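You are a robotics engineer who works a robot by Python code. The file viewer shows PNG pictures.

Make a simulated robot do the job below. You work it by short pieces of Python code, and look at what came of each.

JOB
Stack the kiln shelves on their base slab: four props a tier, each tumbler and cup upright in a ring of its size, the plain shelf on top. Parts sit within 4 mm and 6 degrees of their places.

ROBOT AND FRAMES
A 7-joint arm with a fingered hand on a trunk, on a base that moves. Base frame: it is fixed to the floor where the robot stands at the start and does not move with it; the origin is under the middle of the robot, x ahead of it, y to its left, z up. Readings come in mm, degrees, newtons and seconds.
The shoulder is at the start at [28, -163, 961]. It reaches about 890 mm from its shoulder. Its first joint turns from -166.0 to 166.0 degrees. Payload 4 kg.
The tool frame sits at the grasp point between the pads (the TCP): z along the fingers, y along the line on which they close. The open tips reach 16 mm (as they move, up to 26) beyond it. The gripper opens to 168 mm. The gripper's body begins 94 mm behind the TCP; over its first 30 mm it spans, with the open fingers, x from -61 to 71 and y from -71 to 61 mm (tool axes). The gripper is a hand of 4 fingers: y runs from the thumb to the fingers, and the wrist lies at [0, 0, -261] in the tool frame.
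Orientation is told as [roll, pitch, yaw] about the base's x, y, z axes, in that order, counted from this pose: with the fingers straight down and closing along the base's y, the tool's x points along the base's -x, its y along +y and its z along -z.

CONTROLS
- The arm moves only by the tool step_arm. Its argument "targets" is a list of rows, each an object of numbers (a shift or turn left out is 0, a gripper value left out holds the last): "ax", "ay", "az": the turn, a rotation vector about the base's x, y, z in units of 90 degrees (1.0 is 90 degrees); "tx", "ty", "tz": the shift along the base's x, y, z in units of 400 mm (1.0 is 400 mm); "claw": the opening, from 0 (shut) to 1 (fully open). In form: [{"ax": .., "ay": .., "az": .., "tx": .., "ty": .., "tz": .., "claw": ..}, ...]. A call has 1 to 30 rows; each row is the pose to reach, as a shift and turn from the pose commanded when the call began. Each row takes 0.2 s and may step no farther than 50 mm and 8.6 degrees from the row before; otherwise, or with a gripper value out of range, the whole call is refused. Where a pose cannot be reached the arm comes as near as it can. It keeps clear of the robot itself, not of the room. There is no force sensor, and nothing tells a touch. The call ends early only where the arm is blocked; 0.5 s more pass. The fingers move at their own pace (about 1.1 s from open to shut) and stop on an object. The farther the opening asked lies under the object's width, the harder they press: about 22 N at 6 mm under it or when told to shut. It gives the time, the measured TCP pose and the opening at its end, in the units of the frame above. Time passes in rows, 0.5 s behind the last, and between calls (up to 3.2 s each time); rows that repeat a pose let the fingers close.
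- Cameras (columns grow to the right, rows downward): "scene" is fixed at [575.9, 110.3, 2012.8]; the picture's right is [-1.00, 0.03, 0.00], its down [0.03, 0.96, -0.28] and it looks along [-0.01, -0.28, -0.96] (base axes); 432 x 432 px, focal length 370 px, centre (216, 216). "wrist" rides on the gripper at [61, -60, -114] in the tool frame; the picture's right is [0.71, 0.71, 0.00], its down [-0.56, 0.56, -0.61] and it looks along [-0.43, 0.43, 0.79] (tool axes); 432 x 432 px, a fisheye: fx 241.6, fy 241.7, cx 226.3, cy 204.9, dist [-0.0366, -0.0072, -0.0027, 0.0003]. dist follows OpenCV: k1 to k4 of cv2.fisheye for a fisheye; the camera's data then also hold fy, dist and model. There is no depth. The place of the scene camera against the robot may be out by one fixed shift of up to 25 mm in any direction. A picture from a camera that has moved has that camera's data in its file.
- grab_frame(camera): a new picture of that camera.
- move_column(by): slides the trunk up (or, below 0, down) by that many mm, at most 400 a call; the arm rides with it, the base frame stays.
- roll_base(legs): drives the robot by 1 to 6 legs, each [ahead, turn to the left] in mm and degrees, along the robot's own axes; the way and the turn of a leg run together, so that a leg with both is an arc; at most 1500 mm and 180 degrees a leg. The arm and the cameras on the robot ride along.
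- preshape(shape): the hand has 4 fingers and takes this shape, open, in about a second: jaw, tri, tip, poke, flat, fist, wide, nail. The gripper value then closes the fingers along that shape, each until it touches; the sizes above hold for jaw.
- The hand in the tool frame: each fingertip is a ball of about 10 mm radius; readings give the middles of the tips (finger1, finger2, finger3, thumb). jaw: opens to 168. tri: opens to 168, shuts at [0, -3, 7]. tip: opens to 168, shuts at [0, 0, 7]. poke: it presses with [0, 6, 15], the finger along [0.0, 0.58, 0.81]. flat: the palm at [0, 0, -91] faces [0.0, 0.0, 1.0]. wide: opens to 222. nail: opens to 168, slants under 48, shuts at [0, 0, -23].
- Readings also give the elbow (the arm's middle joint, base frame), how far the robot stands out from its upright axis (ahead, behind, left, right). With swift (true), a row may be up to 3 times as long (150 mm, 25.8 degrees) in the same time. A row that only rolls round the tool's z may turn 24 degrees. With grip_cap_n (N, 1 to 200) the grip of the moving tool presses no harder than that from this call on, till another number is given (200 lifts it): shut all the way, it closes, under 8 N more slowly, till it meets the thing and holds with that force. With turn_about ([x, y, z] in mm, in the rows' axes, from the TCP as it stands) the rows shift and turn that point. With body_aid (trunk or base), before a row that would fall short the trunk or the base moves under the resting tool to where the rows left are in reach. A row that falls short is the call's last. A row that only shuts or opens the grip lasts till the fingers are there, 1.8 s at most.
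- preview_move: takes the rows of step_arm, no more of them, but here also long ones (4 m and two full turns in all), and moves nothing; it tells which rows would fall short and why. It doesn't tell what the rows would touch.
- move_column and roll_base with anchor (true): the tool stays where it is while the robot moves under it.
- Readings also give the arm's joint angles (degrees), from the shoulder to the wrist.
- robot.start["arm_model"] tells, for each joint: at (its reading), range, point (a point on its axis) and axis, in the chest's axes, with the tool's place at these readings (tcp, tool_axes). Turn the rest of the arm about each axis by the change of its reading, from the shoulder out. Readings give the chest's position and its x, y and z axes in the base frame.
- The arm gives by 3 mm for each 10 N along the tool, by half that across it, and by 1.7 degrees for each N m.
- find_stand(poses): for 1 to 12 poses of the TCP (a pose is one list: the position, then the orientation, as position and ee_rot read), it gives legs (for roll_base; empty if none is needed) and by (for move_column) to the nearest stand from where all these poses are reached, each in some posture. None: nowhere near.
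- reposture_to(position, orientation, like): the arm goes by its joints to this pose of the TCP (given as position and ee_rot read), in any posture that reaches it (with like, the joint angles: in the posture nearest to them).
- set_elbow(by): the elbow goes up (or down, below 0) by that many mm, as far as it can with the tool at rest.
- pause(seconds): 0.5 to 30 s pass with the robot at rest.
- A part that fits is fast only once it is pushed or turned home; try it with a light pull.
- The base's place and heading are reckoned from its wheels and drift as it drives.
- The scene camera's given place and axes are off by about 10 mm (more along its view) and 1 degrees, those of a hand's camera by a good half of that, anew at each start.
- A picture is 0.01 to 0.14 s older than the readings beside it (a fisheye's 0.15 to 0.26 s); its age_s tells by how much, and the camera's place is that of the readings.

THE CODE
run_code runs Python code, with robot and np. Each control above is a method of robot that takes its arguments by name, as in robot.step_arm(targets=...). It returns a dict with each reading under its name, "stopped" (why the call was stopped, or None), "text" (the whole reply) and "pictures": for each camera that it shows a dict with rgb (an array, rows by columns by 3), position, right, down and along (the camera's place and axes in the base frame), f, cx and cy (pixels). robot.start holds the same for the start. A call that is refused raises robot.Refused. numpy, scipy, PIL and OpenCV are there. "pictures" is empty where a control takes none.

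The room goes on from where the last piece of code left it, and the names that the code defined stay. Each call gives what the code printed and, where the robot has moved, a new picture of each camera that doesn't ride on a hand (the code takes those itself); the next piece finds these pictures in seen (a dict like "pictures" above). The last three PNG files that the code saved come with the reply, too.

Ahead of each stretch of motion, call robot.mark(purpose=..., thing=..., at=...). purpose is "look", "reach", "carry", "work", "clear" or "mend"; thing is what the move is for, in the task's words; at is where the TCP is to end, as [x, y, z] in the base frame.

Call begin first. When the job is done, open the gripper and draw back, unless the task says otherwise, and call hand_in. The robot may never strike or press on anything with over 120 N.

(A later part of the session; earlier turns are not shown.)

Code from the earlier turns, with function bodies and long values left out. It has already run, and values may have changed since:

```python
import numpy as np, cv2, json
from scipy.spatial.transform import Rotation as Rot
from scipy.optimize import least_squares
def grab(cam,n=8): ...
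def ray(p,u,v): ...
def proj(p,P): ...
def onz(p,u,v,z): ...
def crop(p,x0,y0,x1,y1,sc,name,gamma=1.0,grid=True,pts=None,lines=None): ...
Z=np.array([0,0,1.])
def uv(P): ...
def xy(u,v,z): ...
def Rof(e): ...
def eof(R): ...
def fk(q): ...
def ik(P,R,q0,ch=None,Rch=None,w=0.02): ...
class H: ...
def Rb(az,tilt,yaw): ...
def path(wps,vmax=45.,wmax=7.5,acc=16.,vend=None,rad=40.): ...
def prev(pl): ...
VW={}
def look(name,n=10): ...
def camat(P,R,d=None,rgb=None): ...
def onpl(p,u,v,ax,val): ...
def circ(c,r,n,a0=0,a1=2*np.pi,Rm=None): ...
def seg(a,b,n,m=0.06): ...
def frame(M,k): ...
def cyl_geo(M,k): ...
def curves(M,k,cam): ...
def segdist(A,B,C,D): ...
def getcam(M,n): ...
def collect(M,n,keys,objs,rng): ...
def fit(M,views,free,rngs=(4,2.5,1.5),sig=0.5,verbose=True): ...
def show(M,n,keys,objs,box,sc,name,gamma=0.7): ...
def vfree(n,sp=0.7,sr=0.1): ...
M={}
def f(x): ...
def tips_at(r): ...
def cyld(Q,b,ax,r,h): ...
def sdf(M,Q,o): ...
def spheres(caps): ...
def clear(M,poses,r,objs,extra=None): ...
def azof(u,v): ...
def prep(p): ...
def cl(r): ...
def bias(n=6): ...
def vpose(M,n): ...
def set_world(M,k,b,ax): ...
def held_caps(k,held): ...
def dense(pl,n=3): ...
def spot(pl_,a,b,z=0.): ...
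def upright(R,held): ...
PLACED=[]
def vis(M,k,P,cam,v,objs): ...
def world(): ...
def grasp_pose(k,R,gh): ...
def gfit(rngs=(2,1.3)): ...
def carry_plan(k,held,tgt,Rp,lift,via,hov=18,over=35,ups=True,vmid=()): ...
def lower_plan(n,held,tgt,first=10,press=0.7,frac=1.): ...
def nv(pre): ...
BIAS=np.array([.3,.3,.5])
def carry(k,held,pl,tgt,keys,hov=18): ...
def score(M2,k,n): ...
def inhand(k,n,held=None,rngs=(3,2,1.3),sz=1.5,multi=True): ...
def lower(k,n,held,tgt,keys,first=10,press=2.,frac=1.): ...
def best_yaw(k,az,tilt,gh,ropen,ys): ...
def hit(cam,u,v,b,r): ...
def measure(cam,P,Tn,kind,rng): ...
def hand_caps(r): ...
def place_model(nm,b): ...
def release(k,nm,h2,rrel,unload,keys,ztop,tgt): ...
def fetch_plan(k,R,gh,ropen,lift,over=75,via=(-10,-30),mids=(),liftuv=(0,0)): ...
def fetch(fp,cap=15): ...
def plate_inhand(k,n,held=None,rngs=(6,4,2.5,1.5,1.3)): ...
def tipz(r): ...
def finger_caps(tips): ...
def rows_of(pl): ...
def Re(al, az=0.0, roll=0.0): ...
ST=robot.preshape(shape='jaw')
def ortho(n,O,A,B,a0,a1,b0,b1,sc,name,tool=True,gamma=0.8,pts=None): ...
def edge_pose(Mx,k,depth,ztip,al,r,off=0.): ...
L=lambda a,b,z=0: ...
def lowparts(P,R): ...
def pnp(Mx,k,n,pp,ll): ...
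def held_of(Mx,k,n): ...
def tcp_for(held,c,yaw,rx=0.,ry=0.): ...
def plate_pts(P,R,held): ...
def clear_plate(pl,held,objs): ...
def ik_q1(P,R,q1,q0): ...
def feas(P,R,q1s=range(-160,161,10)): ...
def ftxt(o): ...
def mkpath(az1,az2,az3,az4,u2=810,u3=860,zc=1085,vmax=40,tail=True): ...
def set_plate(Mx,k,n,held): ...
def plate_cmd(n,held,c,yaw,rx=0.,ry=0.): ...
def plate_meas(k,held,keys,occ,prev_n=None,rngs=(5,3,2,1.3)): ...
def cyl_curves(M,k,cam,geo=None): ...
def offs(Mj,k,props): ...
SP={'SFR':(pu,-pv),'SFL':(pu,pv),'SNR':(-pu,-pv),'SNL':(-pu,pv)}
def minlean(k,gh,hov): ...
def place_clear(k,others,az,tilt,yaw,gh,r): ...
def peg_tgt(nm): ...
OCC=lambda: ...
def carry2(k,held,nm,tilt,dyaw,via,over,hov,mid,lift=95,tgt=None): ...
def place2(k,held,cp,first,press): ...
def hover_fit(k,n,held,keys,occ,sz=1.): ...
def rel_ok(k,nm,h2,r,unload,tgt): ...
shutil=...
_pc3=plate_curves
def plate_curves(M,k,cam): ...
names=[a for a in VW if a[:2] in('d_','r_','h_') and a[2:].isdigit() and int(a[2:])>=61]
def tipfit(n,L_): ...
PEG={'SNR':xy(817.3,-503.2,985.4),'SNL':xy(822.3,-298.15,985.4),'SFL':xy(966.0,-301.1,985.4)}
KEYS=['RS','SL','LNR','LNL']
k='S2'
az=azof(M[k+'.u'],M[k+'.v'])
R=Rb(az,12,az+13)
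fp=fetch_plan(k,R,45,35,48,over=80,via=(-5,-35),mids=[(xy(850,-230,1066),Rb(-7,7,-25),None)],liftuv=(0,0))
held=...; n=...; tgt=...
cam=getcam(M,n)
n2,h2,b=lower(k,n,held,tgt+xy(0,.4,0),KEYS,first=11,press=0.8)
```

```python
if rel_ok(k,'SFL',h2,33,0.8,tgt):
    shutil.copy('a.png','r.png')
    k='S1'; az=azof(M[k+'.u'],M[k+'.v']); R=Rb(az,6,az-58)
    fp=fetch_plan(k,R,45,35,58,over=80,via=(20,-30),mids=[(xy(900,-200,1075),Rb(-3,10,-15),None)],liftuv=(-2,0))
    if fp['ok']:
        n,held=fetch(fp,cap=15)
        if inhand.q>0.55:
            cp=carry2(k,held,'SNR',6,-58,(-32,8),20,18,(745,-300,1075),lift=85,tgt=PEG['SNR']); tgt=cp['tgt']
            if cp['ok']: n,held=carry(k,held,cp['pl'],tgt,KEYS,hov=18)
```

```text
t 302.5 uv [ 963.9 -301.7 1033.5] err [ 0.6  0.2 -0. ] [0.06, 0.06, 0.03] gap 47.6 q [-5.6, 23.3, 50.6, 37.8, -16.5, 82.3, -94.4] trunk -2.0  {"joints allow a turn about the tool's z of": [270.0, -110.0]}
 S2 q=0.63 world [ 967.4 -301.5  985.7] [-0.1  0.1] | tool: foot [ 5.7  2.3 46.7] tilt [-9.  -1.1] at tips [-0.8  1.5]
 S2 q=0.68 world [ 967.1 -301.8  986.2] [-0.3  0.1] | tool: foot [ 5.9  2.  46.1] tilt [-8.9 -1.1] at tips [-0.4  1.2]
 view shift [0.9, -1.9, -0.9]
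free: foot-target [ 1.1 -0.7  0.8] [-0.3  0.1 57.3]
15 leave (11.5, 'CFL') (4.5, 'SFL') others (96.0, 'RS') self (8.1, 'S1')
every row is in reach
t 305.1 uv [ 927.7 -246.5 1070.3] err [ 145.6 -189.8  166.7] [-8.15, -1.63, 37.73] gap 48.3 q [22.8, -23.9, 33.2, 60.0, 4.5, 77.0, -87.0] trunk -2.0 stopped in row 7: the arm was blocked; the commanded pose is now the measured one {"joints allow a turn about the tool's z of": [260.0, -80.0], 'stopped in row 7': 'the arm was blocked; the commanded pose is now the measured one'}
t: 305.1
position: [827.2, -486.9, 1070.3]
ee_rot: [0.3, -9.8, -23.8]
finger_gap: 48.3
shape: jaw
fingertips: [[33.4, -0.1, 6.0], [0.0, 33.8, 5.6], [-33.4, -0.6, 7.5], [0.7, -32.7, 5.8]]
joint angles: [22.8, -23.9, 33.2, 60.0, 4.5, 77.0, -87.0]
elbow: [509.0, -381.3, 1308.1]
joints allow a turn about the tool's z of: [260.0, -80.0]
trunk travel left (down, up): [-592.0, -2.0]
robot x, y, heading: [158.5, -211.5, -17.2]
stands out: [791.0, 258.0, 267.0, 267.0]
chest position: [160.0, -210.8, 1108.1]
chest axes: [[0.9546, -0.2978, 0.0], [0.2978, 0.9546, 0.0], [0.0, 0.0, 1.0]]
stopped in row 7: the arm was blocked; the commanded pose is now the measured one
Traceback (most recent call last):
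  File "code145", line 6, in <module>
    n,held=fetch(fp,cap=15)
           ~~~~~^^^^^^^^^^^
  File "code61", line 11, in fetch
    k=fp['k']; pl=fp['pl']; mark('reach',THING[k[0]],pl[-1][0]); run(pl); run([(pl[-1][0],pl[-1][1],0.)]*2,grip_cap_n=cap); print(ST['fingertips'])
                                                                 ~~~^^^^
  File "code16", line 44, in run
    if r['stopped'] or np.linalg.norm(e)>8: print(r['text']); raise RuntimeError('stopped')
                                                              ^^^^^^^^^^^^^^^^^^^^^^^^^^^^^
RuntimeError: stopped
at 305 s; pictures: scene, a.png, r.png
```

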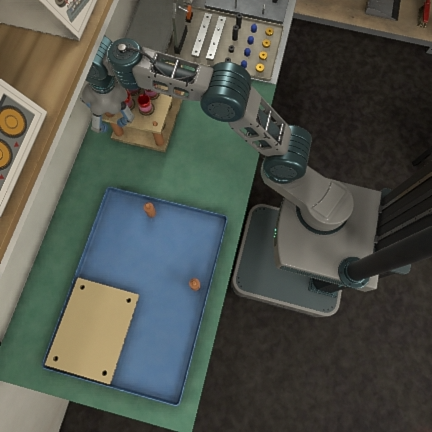

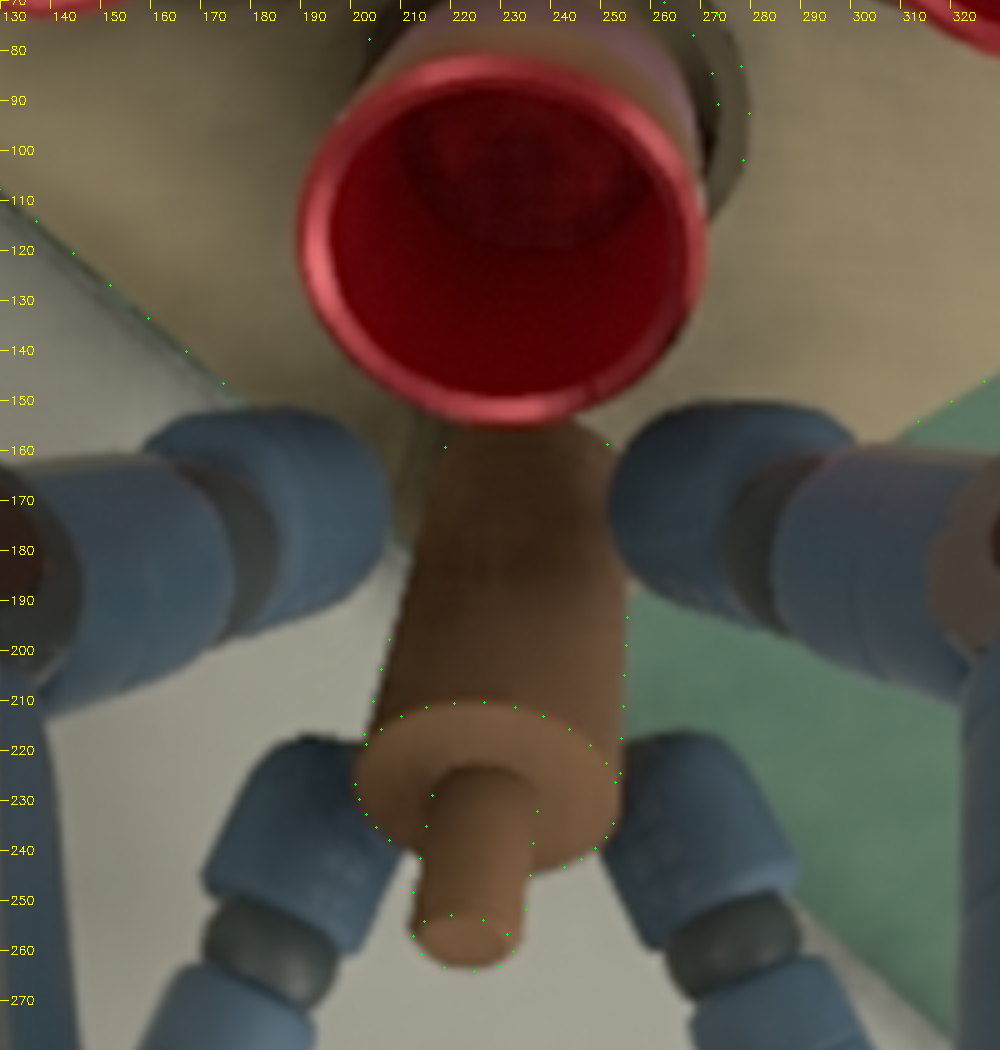

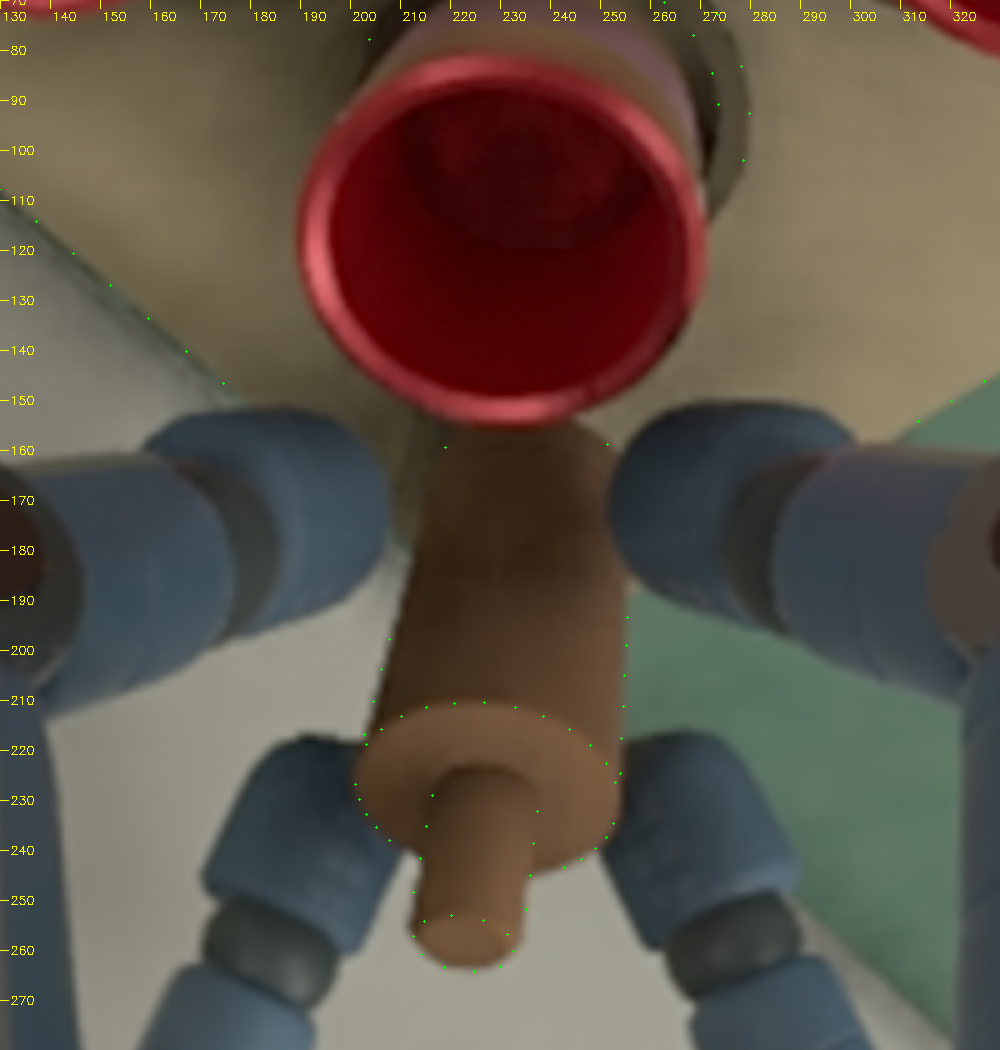

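```python
H.P=np.array(ST['position'],float); H.R=Rof(ST['ee_rot']); H.claw=cl(33)
for i,(a,b_,c) in enumerate(fp['pl'][:9]): print(i+1,uv(a),np.round(eof(b_),1),round(10+84*c,1))
n=nv('v'); p=look(n); prep(p); ps=grab('scene',10); VW['s17']=ps; prep(ps)
M8=dict(M); fit(M8,{n:(KEYS,OCC())},vfree(n,2.,.2),rngs=(5,3,1.5),verbose=2)
show(M8,n,['RS']+[o for o in PLACED if o[0] in 'SC'],OCC(),(0,0,432,360),2.5,'a.png'); crop(ps,60,10,220,170,6,'b.png',0.7)
```

```text
1 [ 963.  -301.9 1042.2] [ -1.3  -9.2 -13.9] 33.0
2 [ 962.2 -301.9 1065.4] [ -1.3  -9.2 -13.9] 33.0
3 [ 957.5 -295.2 1085.1] [ -1.3  -9.2 -14.3] 33.0
4 [ 940.9 -268.  1086. ] [ -0.2  -9.5 -19.5] 33.0
5 [ 917.3 -228.8 1079.7] [  1.1  -9.7 -26. ] 33.0
6 [ 893.5 -193.1 1068. ] [  2.4  -9.4 -32.9] 33.1
7 [ 869.1 -164.3 1046.2] [  3.4  -7.9 -40.7] 33.6
8 [ 844.8 -136.1 1023.5] [  4.2  -6.3 -48.6] 34.1
9 [ 820.6 -108.2 1001. ] [  4.8  -4.5 -56.2] 34.6
v_88/RS:113,0.23 v_88/LNL:11,0.48
v_88.0 0.09±0.3  v_88.1 -0.98±0.3  v_88.2 0.33±0.5  v_88.3 -0.02±0.2  v_88.4 -0.07±0.2  v_88.5 0.12±0.1
at 305 s; pictures: a.png, b.png
```

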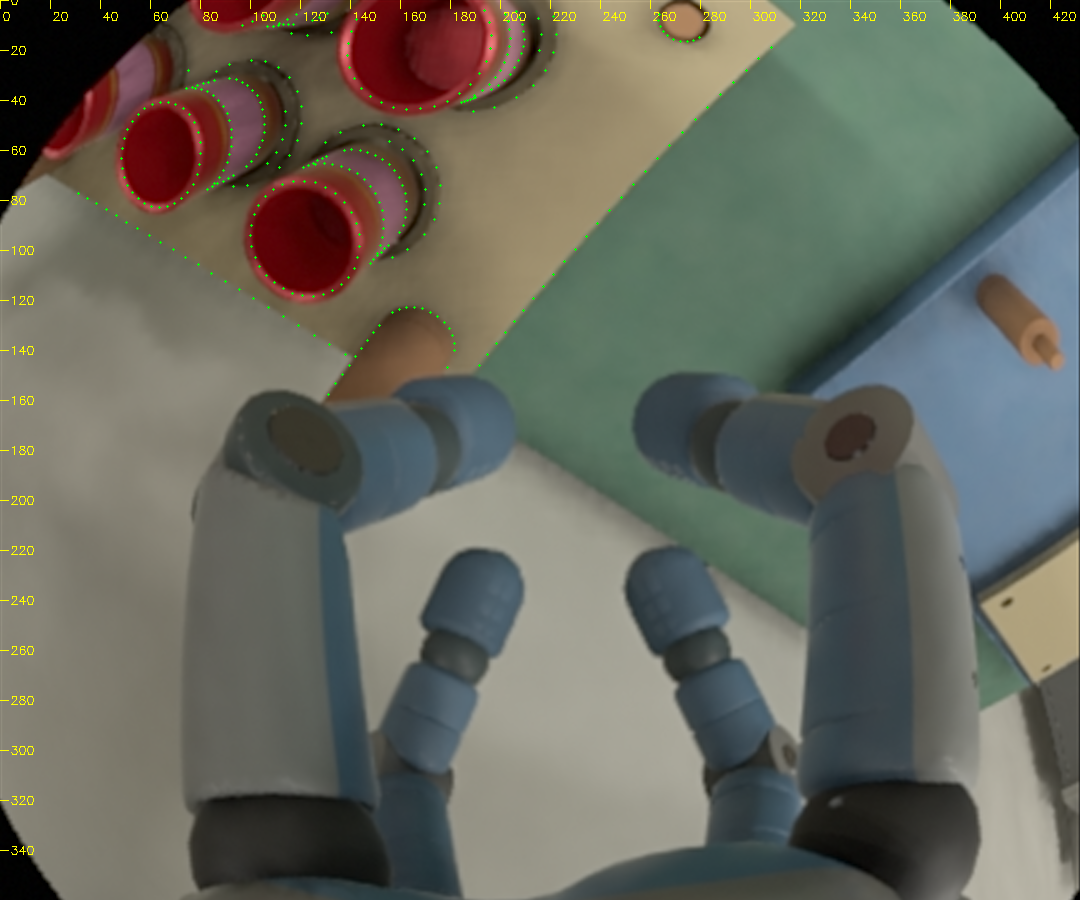

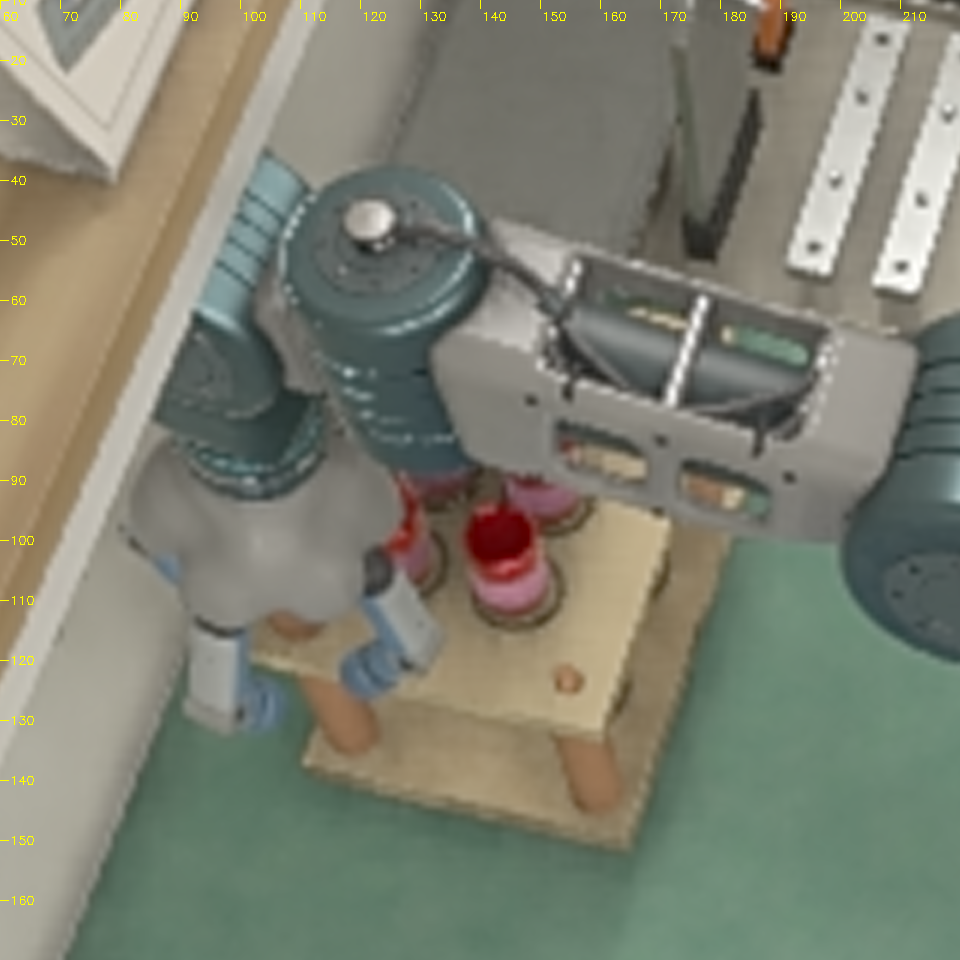

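```python
cam=getcam(M,'s17')
for px in [(104,24),(92,58),(62,128),(20,225)]: print(px,[uv(onz(cam,*px,z)).round().tolist() for z in (1350,1400,1450,1500)])
crop(VW['s16'],0,0,150,260,4,'a.png',0.8)
crop(VW['e_51'],220,100,432,432,3.2,'b.png',0.6)
crop(VW['e_50'],160,100,432,432,3.2,'c.png',0.6)
q=np.array(ST['joint angles']); ch=np.array(ST['chest position']); Rch=np.array(ST['chest axes']).T; print([uv(Rch@a+ch).round().tolist() for a in fk(q)[2]])
```

```text
(104, 24) [[882.0, -307.0, 1350.0], [854.0, -263.0, 1400.0], [825.0, -220.0, 1450.0], [797.0, -177.0, 1500.0]]
(92, 58) [[879.0, -217.0, 1350.0], [851.0, -181.0, 1400.0], [823.0, -145.0, 1450.0], [794.0, -108.0, 1500.0]]
(62, 128) [[883.0, -48.0, 1350.0], [854.0, -25.0, 1400.0], [826.0, -2.0, 1450.0], [797.0, 21.0, 1500.0]]
(20, 225) [[888.0, 153.0, 1350.0], [859.0, 161.0, 1400.0], [830.0, 168.0, 1450.0], [801.0, 176.0, 1500.0]]
[[271.0, -162.0, 948.0], [422.0, -231.0, 1028.0], [422.0, -231.0, 1108.0], [595.0, -232.0, 1308.0], [809.0, -235.0, 1332.0], [883.0, -241.0, 1328.0], [895.0, -243.0, 1259.0]]
at 305 s; pictures: a.png, b.png, c.png
```

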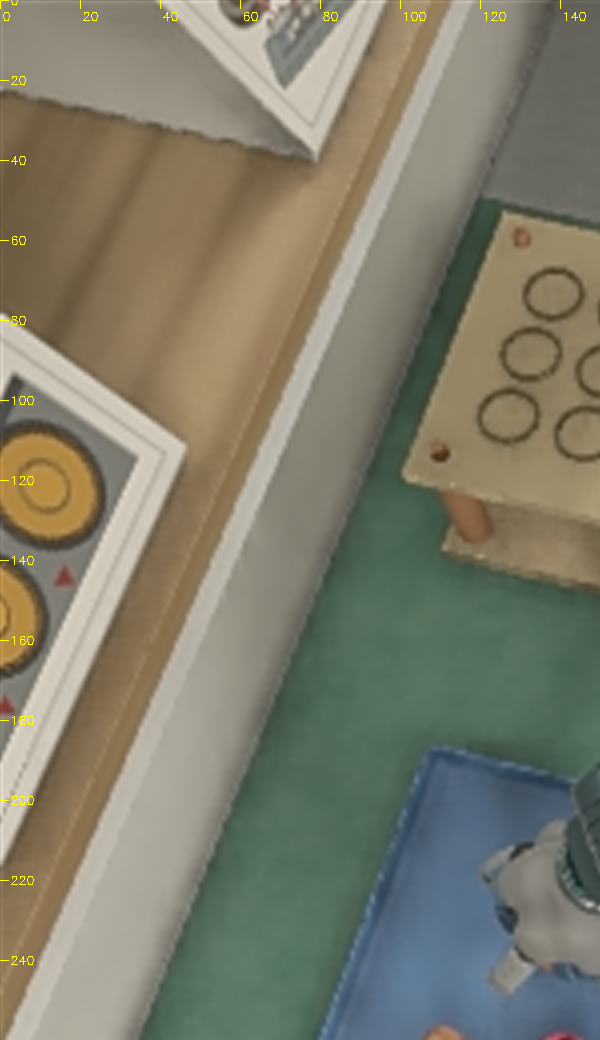

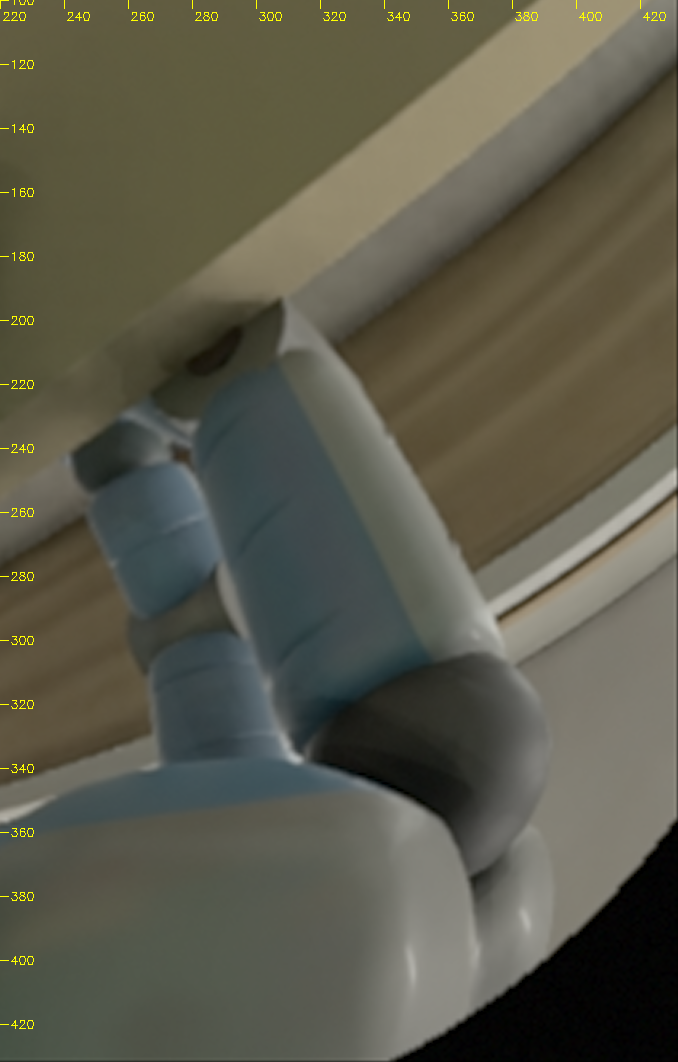

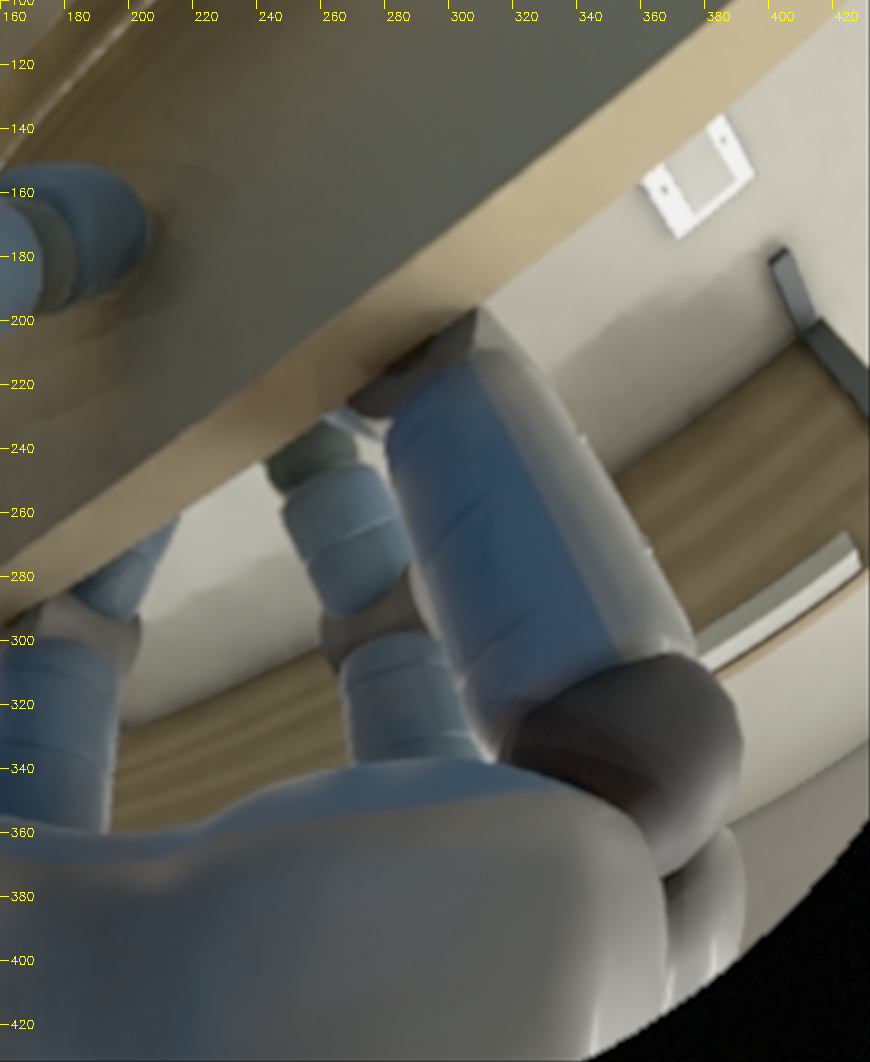

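```python
def uzline(obs):
    A=[];b=[]
    for nm,px in obs:
        cm=getcam(M,nm); c=uv(cm['position']); d=uv(ray(cm,*px)); sl=-0.0
        nn=np.array([d[2],-d[0]]); nn/=np.linalg.norm(nn); A.append(nn); b.append(nn@c[[0,2]])
    x=np.linalg.lstsq(np.array(A),np.array(b),rcond=None)[0]; return x.round(1),(np.array(A)@x-b).round(1)
print('bar front bottom',uzline([('e_51',(405,266)),('e_50',(405,284.5)),('s16',(76,100)),('s16',(32,200))]))
print('bar rear bottom',uzline([('e_51',(405,252)),('e_50',(405,279))]))
print('shelf front bottom',uzline([('e_51',(405,272.5)),('e_50',(405,294.5)),('s16',(70,100))]))
print('wall junction',uzline([('e_51',(380,165)),('e_50',(380,229))]))
# how high the wrist went in the moves so far
for t_ in H.log[-42:]:
    q=np.array(t_[4]); pts=[uv(Rch@a+ch) for a in fk(q)[2]]; 
    if pts[5][0]>780: print(uv(t_[0]).round(),'J5',pts[4].round(),'J6',pts[5].round())
```

```text
bar front bottom (array([ 868.9, 1369.6]), array([ 7.3, -6.3, -2.1,  3.8]))
bar rear bottom (array([ 871.5, 1341.4]), array([0., 0.]))
shelf front bottom (array([ 862.8, 1393.3]), array([ 4. , -3.5,  0.9]))
wall junction (array([1088.3, 1394.9]), array([0., 0.]))
[ 960. -503. 1048.] J5 [ 802. -426. 1286.] J6 [ 869. -459. 1288.]
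[ 959. -503. 1030.] J5 [ 815. -435. 1272.] J6 [ 882. -468. 1278.]
[ 959. -503. 1030.] J5 [ 815. -436. 1272.] J6 [ 882. -469. 1278.]
[ 921. -461. 1035.] J5 [ 811. -418. 1291.] J6 [ 880. -446. 1293.]
[ 919. -460. 1022.] J5 [ 819. -408. 1282.] J6 [ 885. -443. 1281.]
[ 919. -460. 1022.] J5 [ 819. -407. 1281.] J6 [ 885. -443. 1280.]
[ 920. -402. 1036.] J5 [ 823. -368. 1295.] J6 [ 893. -394. 1295.]
[ 919. -403. 1021.] J5 [ 822. -371. 1285.] J6 [ 893. -397. 1282.]
[ 919. -403. 1021.] J5 [ 822. -371. 1284.] J6 [ 892. -397. 1280.]
[ 920. -343. 1037.] J5 [ 830. -319. 1301.] J6 [ 902. -341. 1297.]
[ 920. -343. 1022.] J5 [ 845. -310. 1287.] J6 [ 914. -340. 1284.]
[ 920. -343. 1022.] J5 [ 845. -310. 1287.] J6 [ 914. -341. 1283.]
[ 856. -459. 1036.] J5 [ 773. -424. 1301.] J6 [ 840. -456. 1297.]
[ 856. -460. 1020.] J5 [ 775. -414. 1289.] J6 [ 838. -454. 1282.]
[ 856. -460. 1020.] J5 [ 776. -414. 1288.] J6 [ 839. -453. 1281.]
[ 858. -401. 1036.] J5 [ 779. -354. 1301.] J6 [ 843. -394. 1297.]
[ 858. -401. 1019.] J5 [ 778. -356. 1290.] J6 [ 842. -394. 1284.]
[ 858. -401. 1022.] J5 [ 778. -357. 1290.] J6 [ 843. -395. 1284.]
[ 858. -343. 1037.] J5 [ 776. -301. 1305.] J6 [ 841. -336. 1298.]
[ 859. -343. 1020.] J5 [ 773. -309. 1294.] J6 [ 840. -340. 1283.]
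[ 859. -343. 1024.] J5 [ 773. -310. 1294.] J6 [ 840. -341. 1283.]
[844. 129. 904.] J5 [ 736.   83. 1197.] J6 [ 797.  103. 1159.]
[844. 129. 904.] J5 [ 736.   83. 1197.] J6 [ 797.  103. 1159.]
[ 964. -302. 1053.] J5 [ 845. -297. 1305.] J6 [ 920. -297. 1311.]
[ 963. -302. 1034.] J5 [ 847. -296. 1290.] J6 [ 922. -299. 1293.]
[ 963. -302. 1034.] J5 [ 847. -295. 1289.] J6 [ 922. -299. 1291.]
[782. -57. 904.] J5 [ 809. -235. 1332.] J6 [ 883. -241. 1328.]
at 305 s; pictures: none, as the robot has not moved
```

```python
def overhead(pl):
    ch=np.array(ST['chest position']); Rch=np.array(ST['chest axes']).T; q=np.array(ST['joint angles']); out=[]
    for P,R,c in pl:
        q,e=ik(P,R,q); pts=[Rch@a+ch for a in fk(q)[2]]; f=pts[4]-pts[3]; f/=np.linalg.norm(f); up=Z-(Z@f)*f; up/=np.linalg.norm(up)
        W=np.array([uv(a) for a in (pts[5],pts[4],pts[4]+35*up,pts[3])]); rr=np.array([50,55,55,60])
        out.append(round(float((np.hypot(np.maximum(860-W[:,0],0),np.maximum(1372-W[:,2],0))-rr).min())))
    return out
k='S1'; az=azof(M[k+'.u'],M[k+'.v']); R=Rb(az,9,az-58); Pg=grasp_pose(k,R,45)-BIAS
wp=[(H.P+xy(-8,8,-32),H.R,None,16),(xy(865,-165,1005),Rb(0,10,-22),None),(Pg+Z*75+xy(12,-20,0),R,cl(35)),(Pg+Z*45,R,None,30),(Pg,R,None,18)]
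pl=path(wp,rad=25,vmax=40); dn=dense(pl); print(len(pl),prev(pl),overhead([(H.P,H.R,0)]+pl),clear(M,dn,None,[o for o in world() if o!=k]),clear(M,dn,None,[k]))
d=abs(VW['s17']['rgb']-VW['s16']['rgb']).mean(2); print('wall shelf region change',d[0:220,0:25].mean(),d[0:40,0:90].mean(),'bench',d[200:300,60:90].mean())
```

```text
13 every row is in reach [-5, 2, 6, 13, 28, 47, 66, 84, 103, 117, 126, 132, 138, 141] (26.1, 'SFL') (7.9, 'S1')
wall shelf region change 0.29687274 0.3013889 bench 2.4216778
at 305 s; pictures: scene
```

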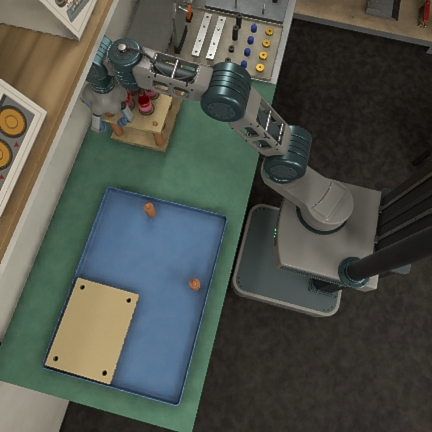

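```python
fp=dict(pl=pl,k=k,ok=True)
n,held=fetch(fp,cap=15)
ps=grab('scene',10); VW['s18']=ps; prep(ps); crop(ps,80,30,200,160,7,'b.png',0.7)
M4=dict(M); fit(M4,{'s18':(['RS','SFL','SFR'],OCC())},['RS.u','RS.v','RS.a','SFL.u','SFL.v','SFR.u','SFR.v'],rngs=(2.5,1.5,1.))
print(ST['robot x, y, heading'],ST['chest position'])
```

```text
t 308.7 uv [781.5 -56.  906.9] err [-0.3  0.8  3.4] [-0.1, -0.11, 0.41] gap 49.5 q [17.2, -45.2, 19.4, 116.0, 2.8, 35.7, -19.5] trunk -2.0  {"joints allow a turn about the tool's z of": [200.0, -150.0]}
t 310.4 uv [781.2 -56.  906.6] err [-0.5  0.8  3.1] [-0.1, -0.11, 0.41] gap 25.6 q [17.2, -45.2, 19.5, 116.0, 2.8, 35.8, -19.5] trunk -2.0  {"joints allow a turn about the tool's z of": [200.0, -150.0]}
[[20.9, 0.4, 5.7], [0.6, 21.9, 7.0], [-21.9, 0.2, 6.0], [0.0, -20.8, 5.2]]
g_89/LNL:30,0.17 g_89/TFR:4,1.30 g_89/TFL:62,0.56 g_89/RS:19,0.25 g_89/SL:25,0.14 g_89/RS:19,0.25 g_89/PS:31,0.19
g_89.0 0.31±0.3  g_89.1 -0.57±0.5  g_89.2 0.07±0.2  g_89.3 0.14±0.0  g_89.4 -0.05±0.1  g_89.5 -0.08±0.1
 S1 q=0.80 world [785.9 -56.2 853.2] [ 0.1 -0.1] | tool: foot [ 2.2 -5.  53.2] tilt [-4.9  7.8] at tips [-1.8  1.5]
was 785.2 -56.1
s18/RS:161,0.11 s18/SFL:72,0.22 s18/SFR:64,0.32
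RS.u 891.61±0.3  RS.v -401.70±0.3  RS.a -0.84±0.2  SFL.u 966.45±0.5  SFL.v -302.62±0.6  SFR.u 964.65±0.6  SFR.v -508.33±0.9
[158.4, -211.5, -17.2] [160.0, -210.7, 1108.0]
at 310 s; pictures: scene, g.png, b.png
```

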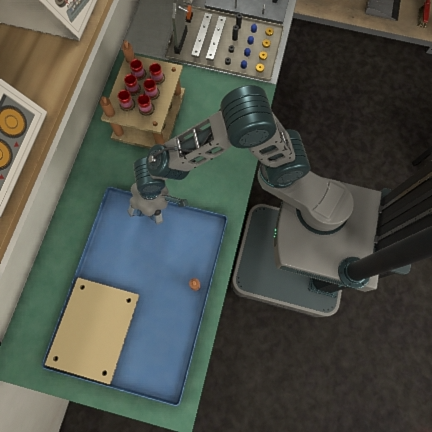

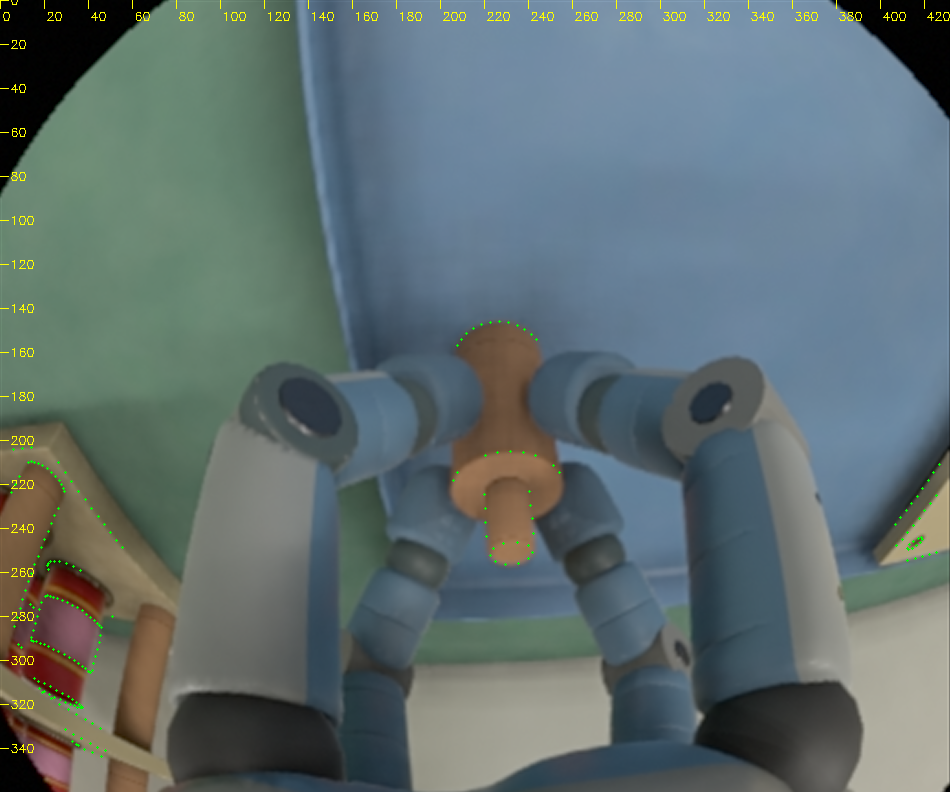

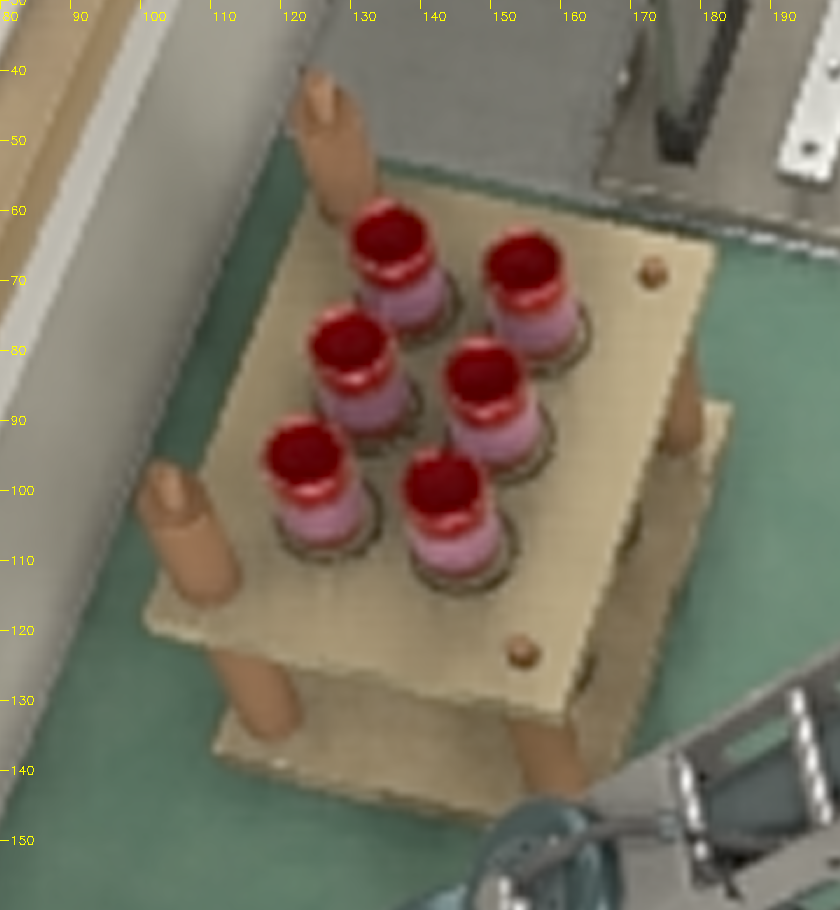

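```python
H.P=H.P+xy(-0.6,0.6,2.7); H.R=Rot.from_rotvec(np.radians([-.1,-.1,.3])).as_matrix()@H.R
cp=carry2(k,held,'SNR',9,-58,(-36,8),16,18,(740,-300,1062),lift=75,tgt=PEG['SNR']); tgt=cp['tgt']; oh=overhead(cp['pl']); print(oh)
if cp['ok'] and min(oh)>15: n,held=carry(k,held,cp['pl'],tgt,KEYS,hov=18)
```

```text
16 every row is in reach clear (12.6, 'LNR') at release (13.8, 'CNR')
[137, 130, 124, 125, 122, 120, 120, 121, 118, 108, 97, 86, 77, 66, 54, 49]
t 314.1 uv [ 814.3 -502.5 1056.9] err [ 0.6 -1.8 -1.1] [0.04, 0.23, 0.01] gap 25.6 q [42.1, -16.6, 26.9, 72.2, 2.5, 71.9, -29.7] trunk -2.0  {"joints allow a turn about the tool's z of": [200.0, -140.0]}
[[20.9, 0.4, 5.7], [0.6, 21.9, 7.0], [-21.9, 0.2, 6.0], [0.0, -20.8, 5.2]]
 S1 q=0.67 world [ 816.4 -503.2 1005.1] [-0.2  0.3] | tool: foot [ 1.9 -4.2 52.9] tilt [-4.4  7.3] at tips [-1.7  1.9]
 view shift [-0.7, 2.3, 0.3]
foot-target [-0.9  0.  19.7] [-0.2  0.3 57.3]
at 314 s; pictures: scene, a.png
```

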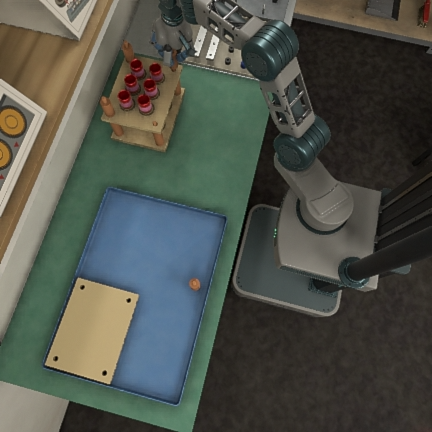

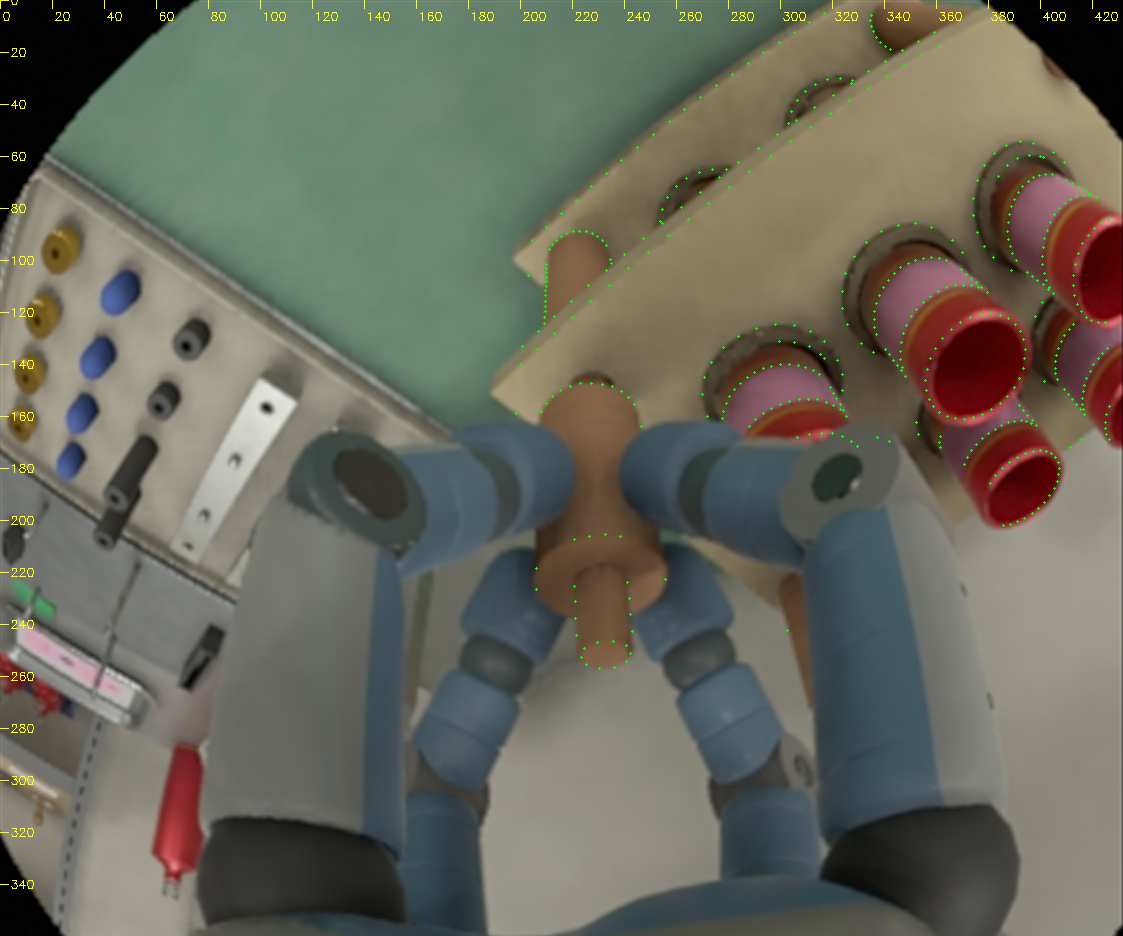

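```python
n2,h2,b=lower(k,n,held,tgt+xy(-.3,.4,0),KEYS,first=11,press=0.3); print('true',uv(b-tgt))
```

```text
5 every row is in reach
t 315.3 uv [ 815.2 -500.7 1040.7] err [ 0.6 -0.1  2.7] [0.33, -0.11, 0.11] gap 25.6 q [42.4, -16.8, 27.7, 74.6, 1.2, 69.0, -28.5] trunk -2.0  {"joints allow a turn about the tool's z of": [200.0, -140.0]}
[[20.9, 0.4, 5.7], [0.6, 21.9, 7.0], [-21.9, 0.2, 6.0], [0.0, -20.8, 5.2]]
 S1 q=0.57 world [ 818.1 -502.9  987.4] [-0.1  0.2] | tool: foot [ 1.8 -4.5 52.7] tilt [-4.1  7.4] at tips [-1.5  1.7]
 S1 q=0.58 world [ 818.  -502.8  987.7] [-0.2  0.3] | tool: foot [ 1.9 -4.6 52.4] tilt [-4.   7.4] at tips [-1.3  1.5]
 view shift [0.3, 0.1, 0.1]
foot-target [1.  0.  2.3] [-0.2  0.3 57.3]
true [0.7 0.4 2.3]
at 315 s; pictures: scene, a.png
```

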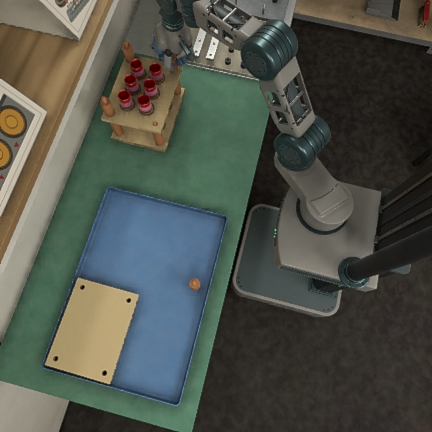

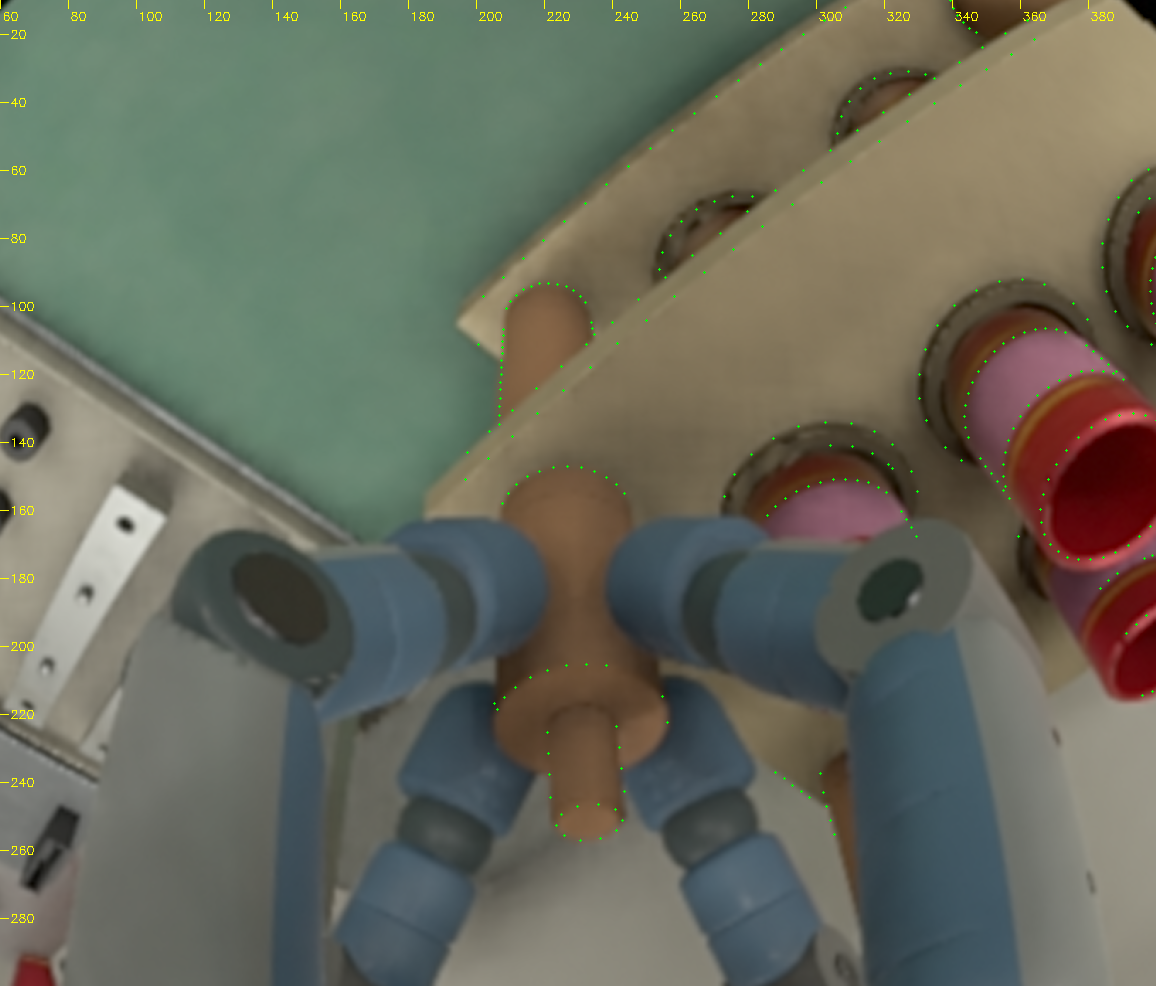

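```python
if rel_ok(k,'SNR',h2,33,0.8,tgt):
    shutil.copy('a.png','r.png')
    k='S3'; az=azof(M[k+'.u'],M[k+'.v']); R=Rb(az,8,az-79)
    fp=fetch_plan(k,R,46,35,52,over=75,via=(15,-35),mids=[(xy(745,-440,1075),Rb(-30,9,-88),None),(xy(660,-100,1020),Rb(10,8,-60),None)],liftuv=(-1,0)); oh=overhead(fp['pl']); print(oh)
    if fp['ok'] and min(oh)>15:
        n,held=fetch(fp,cap=15)
        if inhand.q>0.55:
            cp=carry2(k,held,'SNL',8,-79,(-22,25),16,18,(720,-150,1060),lift=70,tgt=PEG['SNL']); tgt=cp['tgt']; oh=overhead(cp['pl']); print(oh)
            if cp['ok'] and min(oh)>15: n,held=carry(k,held,cp['pl'],tgt,KEYS,hov=18)
```

```text
t 316.4 uv [ 814.6 -500.5 1037.5] err [ 0.   0.2 -0.5] [0.33, -0.11, 0.11] gap 45.4 q [42.5, -16.8, 27.7, 74.9, 1.1, 68.7, -28.4] trunk -2.0  {"joints allow a turn about the tool's z of": [200.0, -140.0]}
 S1 q=0.70 world [ 818.2 -502.9  985.8] [ 0.3 -0.5] | tool: foot [ 2.2 -4.4 51.2] tilt [-4.7  7.8] at tips [-1.6  1.8]
 S1 q=0.73 world [ 818.  -502.7  986.2] [ 0.2 -0.4] | tool: foot [ 2.3 -4.6 50.7] tilt [-4.6  7.7] at tips [-1.4  1.5]
 view shift [0.5, -0.3, -1.0]
free: foot-target [0.7 0.5 0.8] [ 0.2 -0.4 57.3]
22 leave (13.5, 'CNR') (5.4, 'SNR') others (132.0, 'PS') self (7.8, 'S3')
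every row is in reach
[55, 42, 44, 74, 105, 121, 134, 147, 160, 173, 186, 198, 211, 225, 238, 251, 260, 267, 273, 276, 279, 280]
t 321.2 uv [590.8 133.8 905.6] err [0.8 0.7 1. ] [0.06, 0.12, -0.31] gap 48.5 q [-8.6, -56.9, 8.1, 132.7, 3.3, 31.7, 8.6] trunk -2.0  {"joints allow a turn about the tool's z of": [170.0, -180.0]}
t 322.6 uv [590.8 133.8 905.6] err [0.8 0.7 1. ] [0.06, 0.12, -0.31] gap 25.9 q [-8.5, -57.0, 8.1, 132.7, 3.3, 31.7, 8.6] trunk -2.0  {"joints allow a turn about the tool's z of": [170.0, -180.0]}
[[22.2, 0.0, 6.8], [-0.6, 20.8, 7.0], [-22.1, -0.2, 6.5], [0.3, -21.5, 5.9]]
g_93/LFL:24,0.16 g_93/SL:21,0.19 g_93/PS:59,0.26
g_93.0 -0.47±0.7  g_93.1 1.08±0.5  g_93.2 0.31±0.5  g_93.3 0.12±0.1  g_93.4 -0.06±0.1  g_93.5 0.01±0.1
 S3 q=0.78 world [592.3 135.4 854. ] [ 0.4 -0.7] | tool: foot [ 0.5 -5.  51.4] tilt [-2.1  7.5] at tips [-1.2  1. ]
was 593.0 134.6
16 every row is in reach clear (12.5, 'LNL') at release (14.7, 'CNL')
[279, 275, 270, 259, 239, 220, 200, 180, 160, 138, 113, 86, 64, 52, 46, 44]
t 326.4 uv [ 819.1 -298.2 1058.1] err [-0.2 -1.7  1.9] [0.08, 0.1, -0.02] gap 26.5 q [29.0, -25.5, 12.0, 93.5, 4.7, 67.0, -6.7] trunk -2.0  {"joints allow a turn about the tool's z of": [180.0, -170.0]}
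[[20.9, 0.5, 6.0], [-0.6, 20.8, 7.0], [-20.2, -0.5, 5.9], [0.3, -21.5, 5.9]]
 S3 q=0.62 world [ 822.2 -299.9 1006. ] [0.1 1.3] | tool: foot [-0.3 -4.7 50.8] tilt [-0.9  7.5] at tips [-1.   1.2]
 view shift [0.6, 0.3, -0.8]
foot-target [-0.1 -1.8 20.6] [ 0.1  1.3 57.3]
at 326 s; pictures: scene, r.png, g.png, a.png
```

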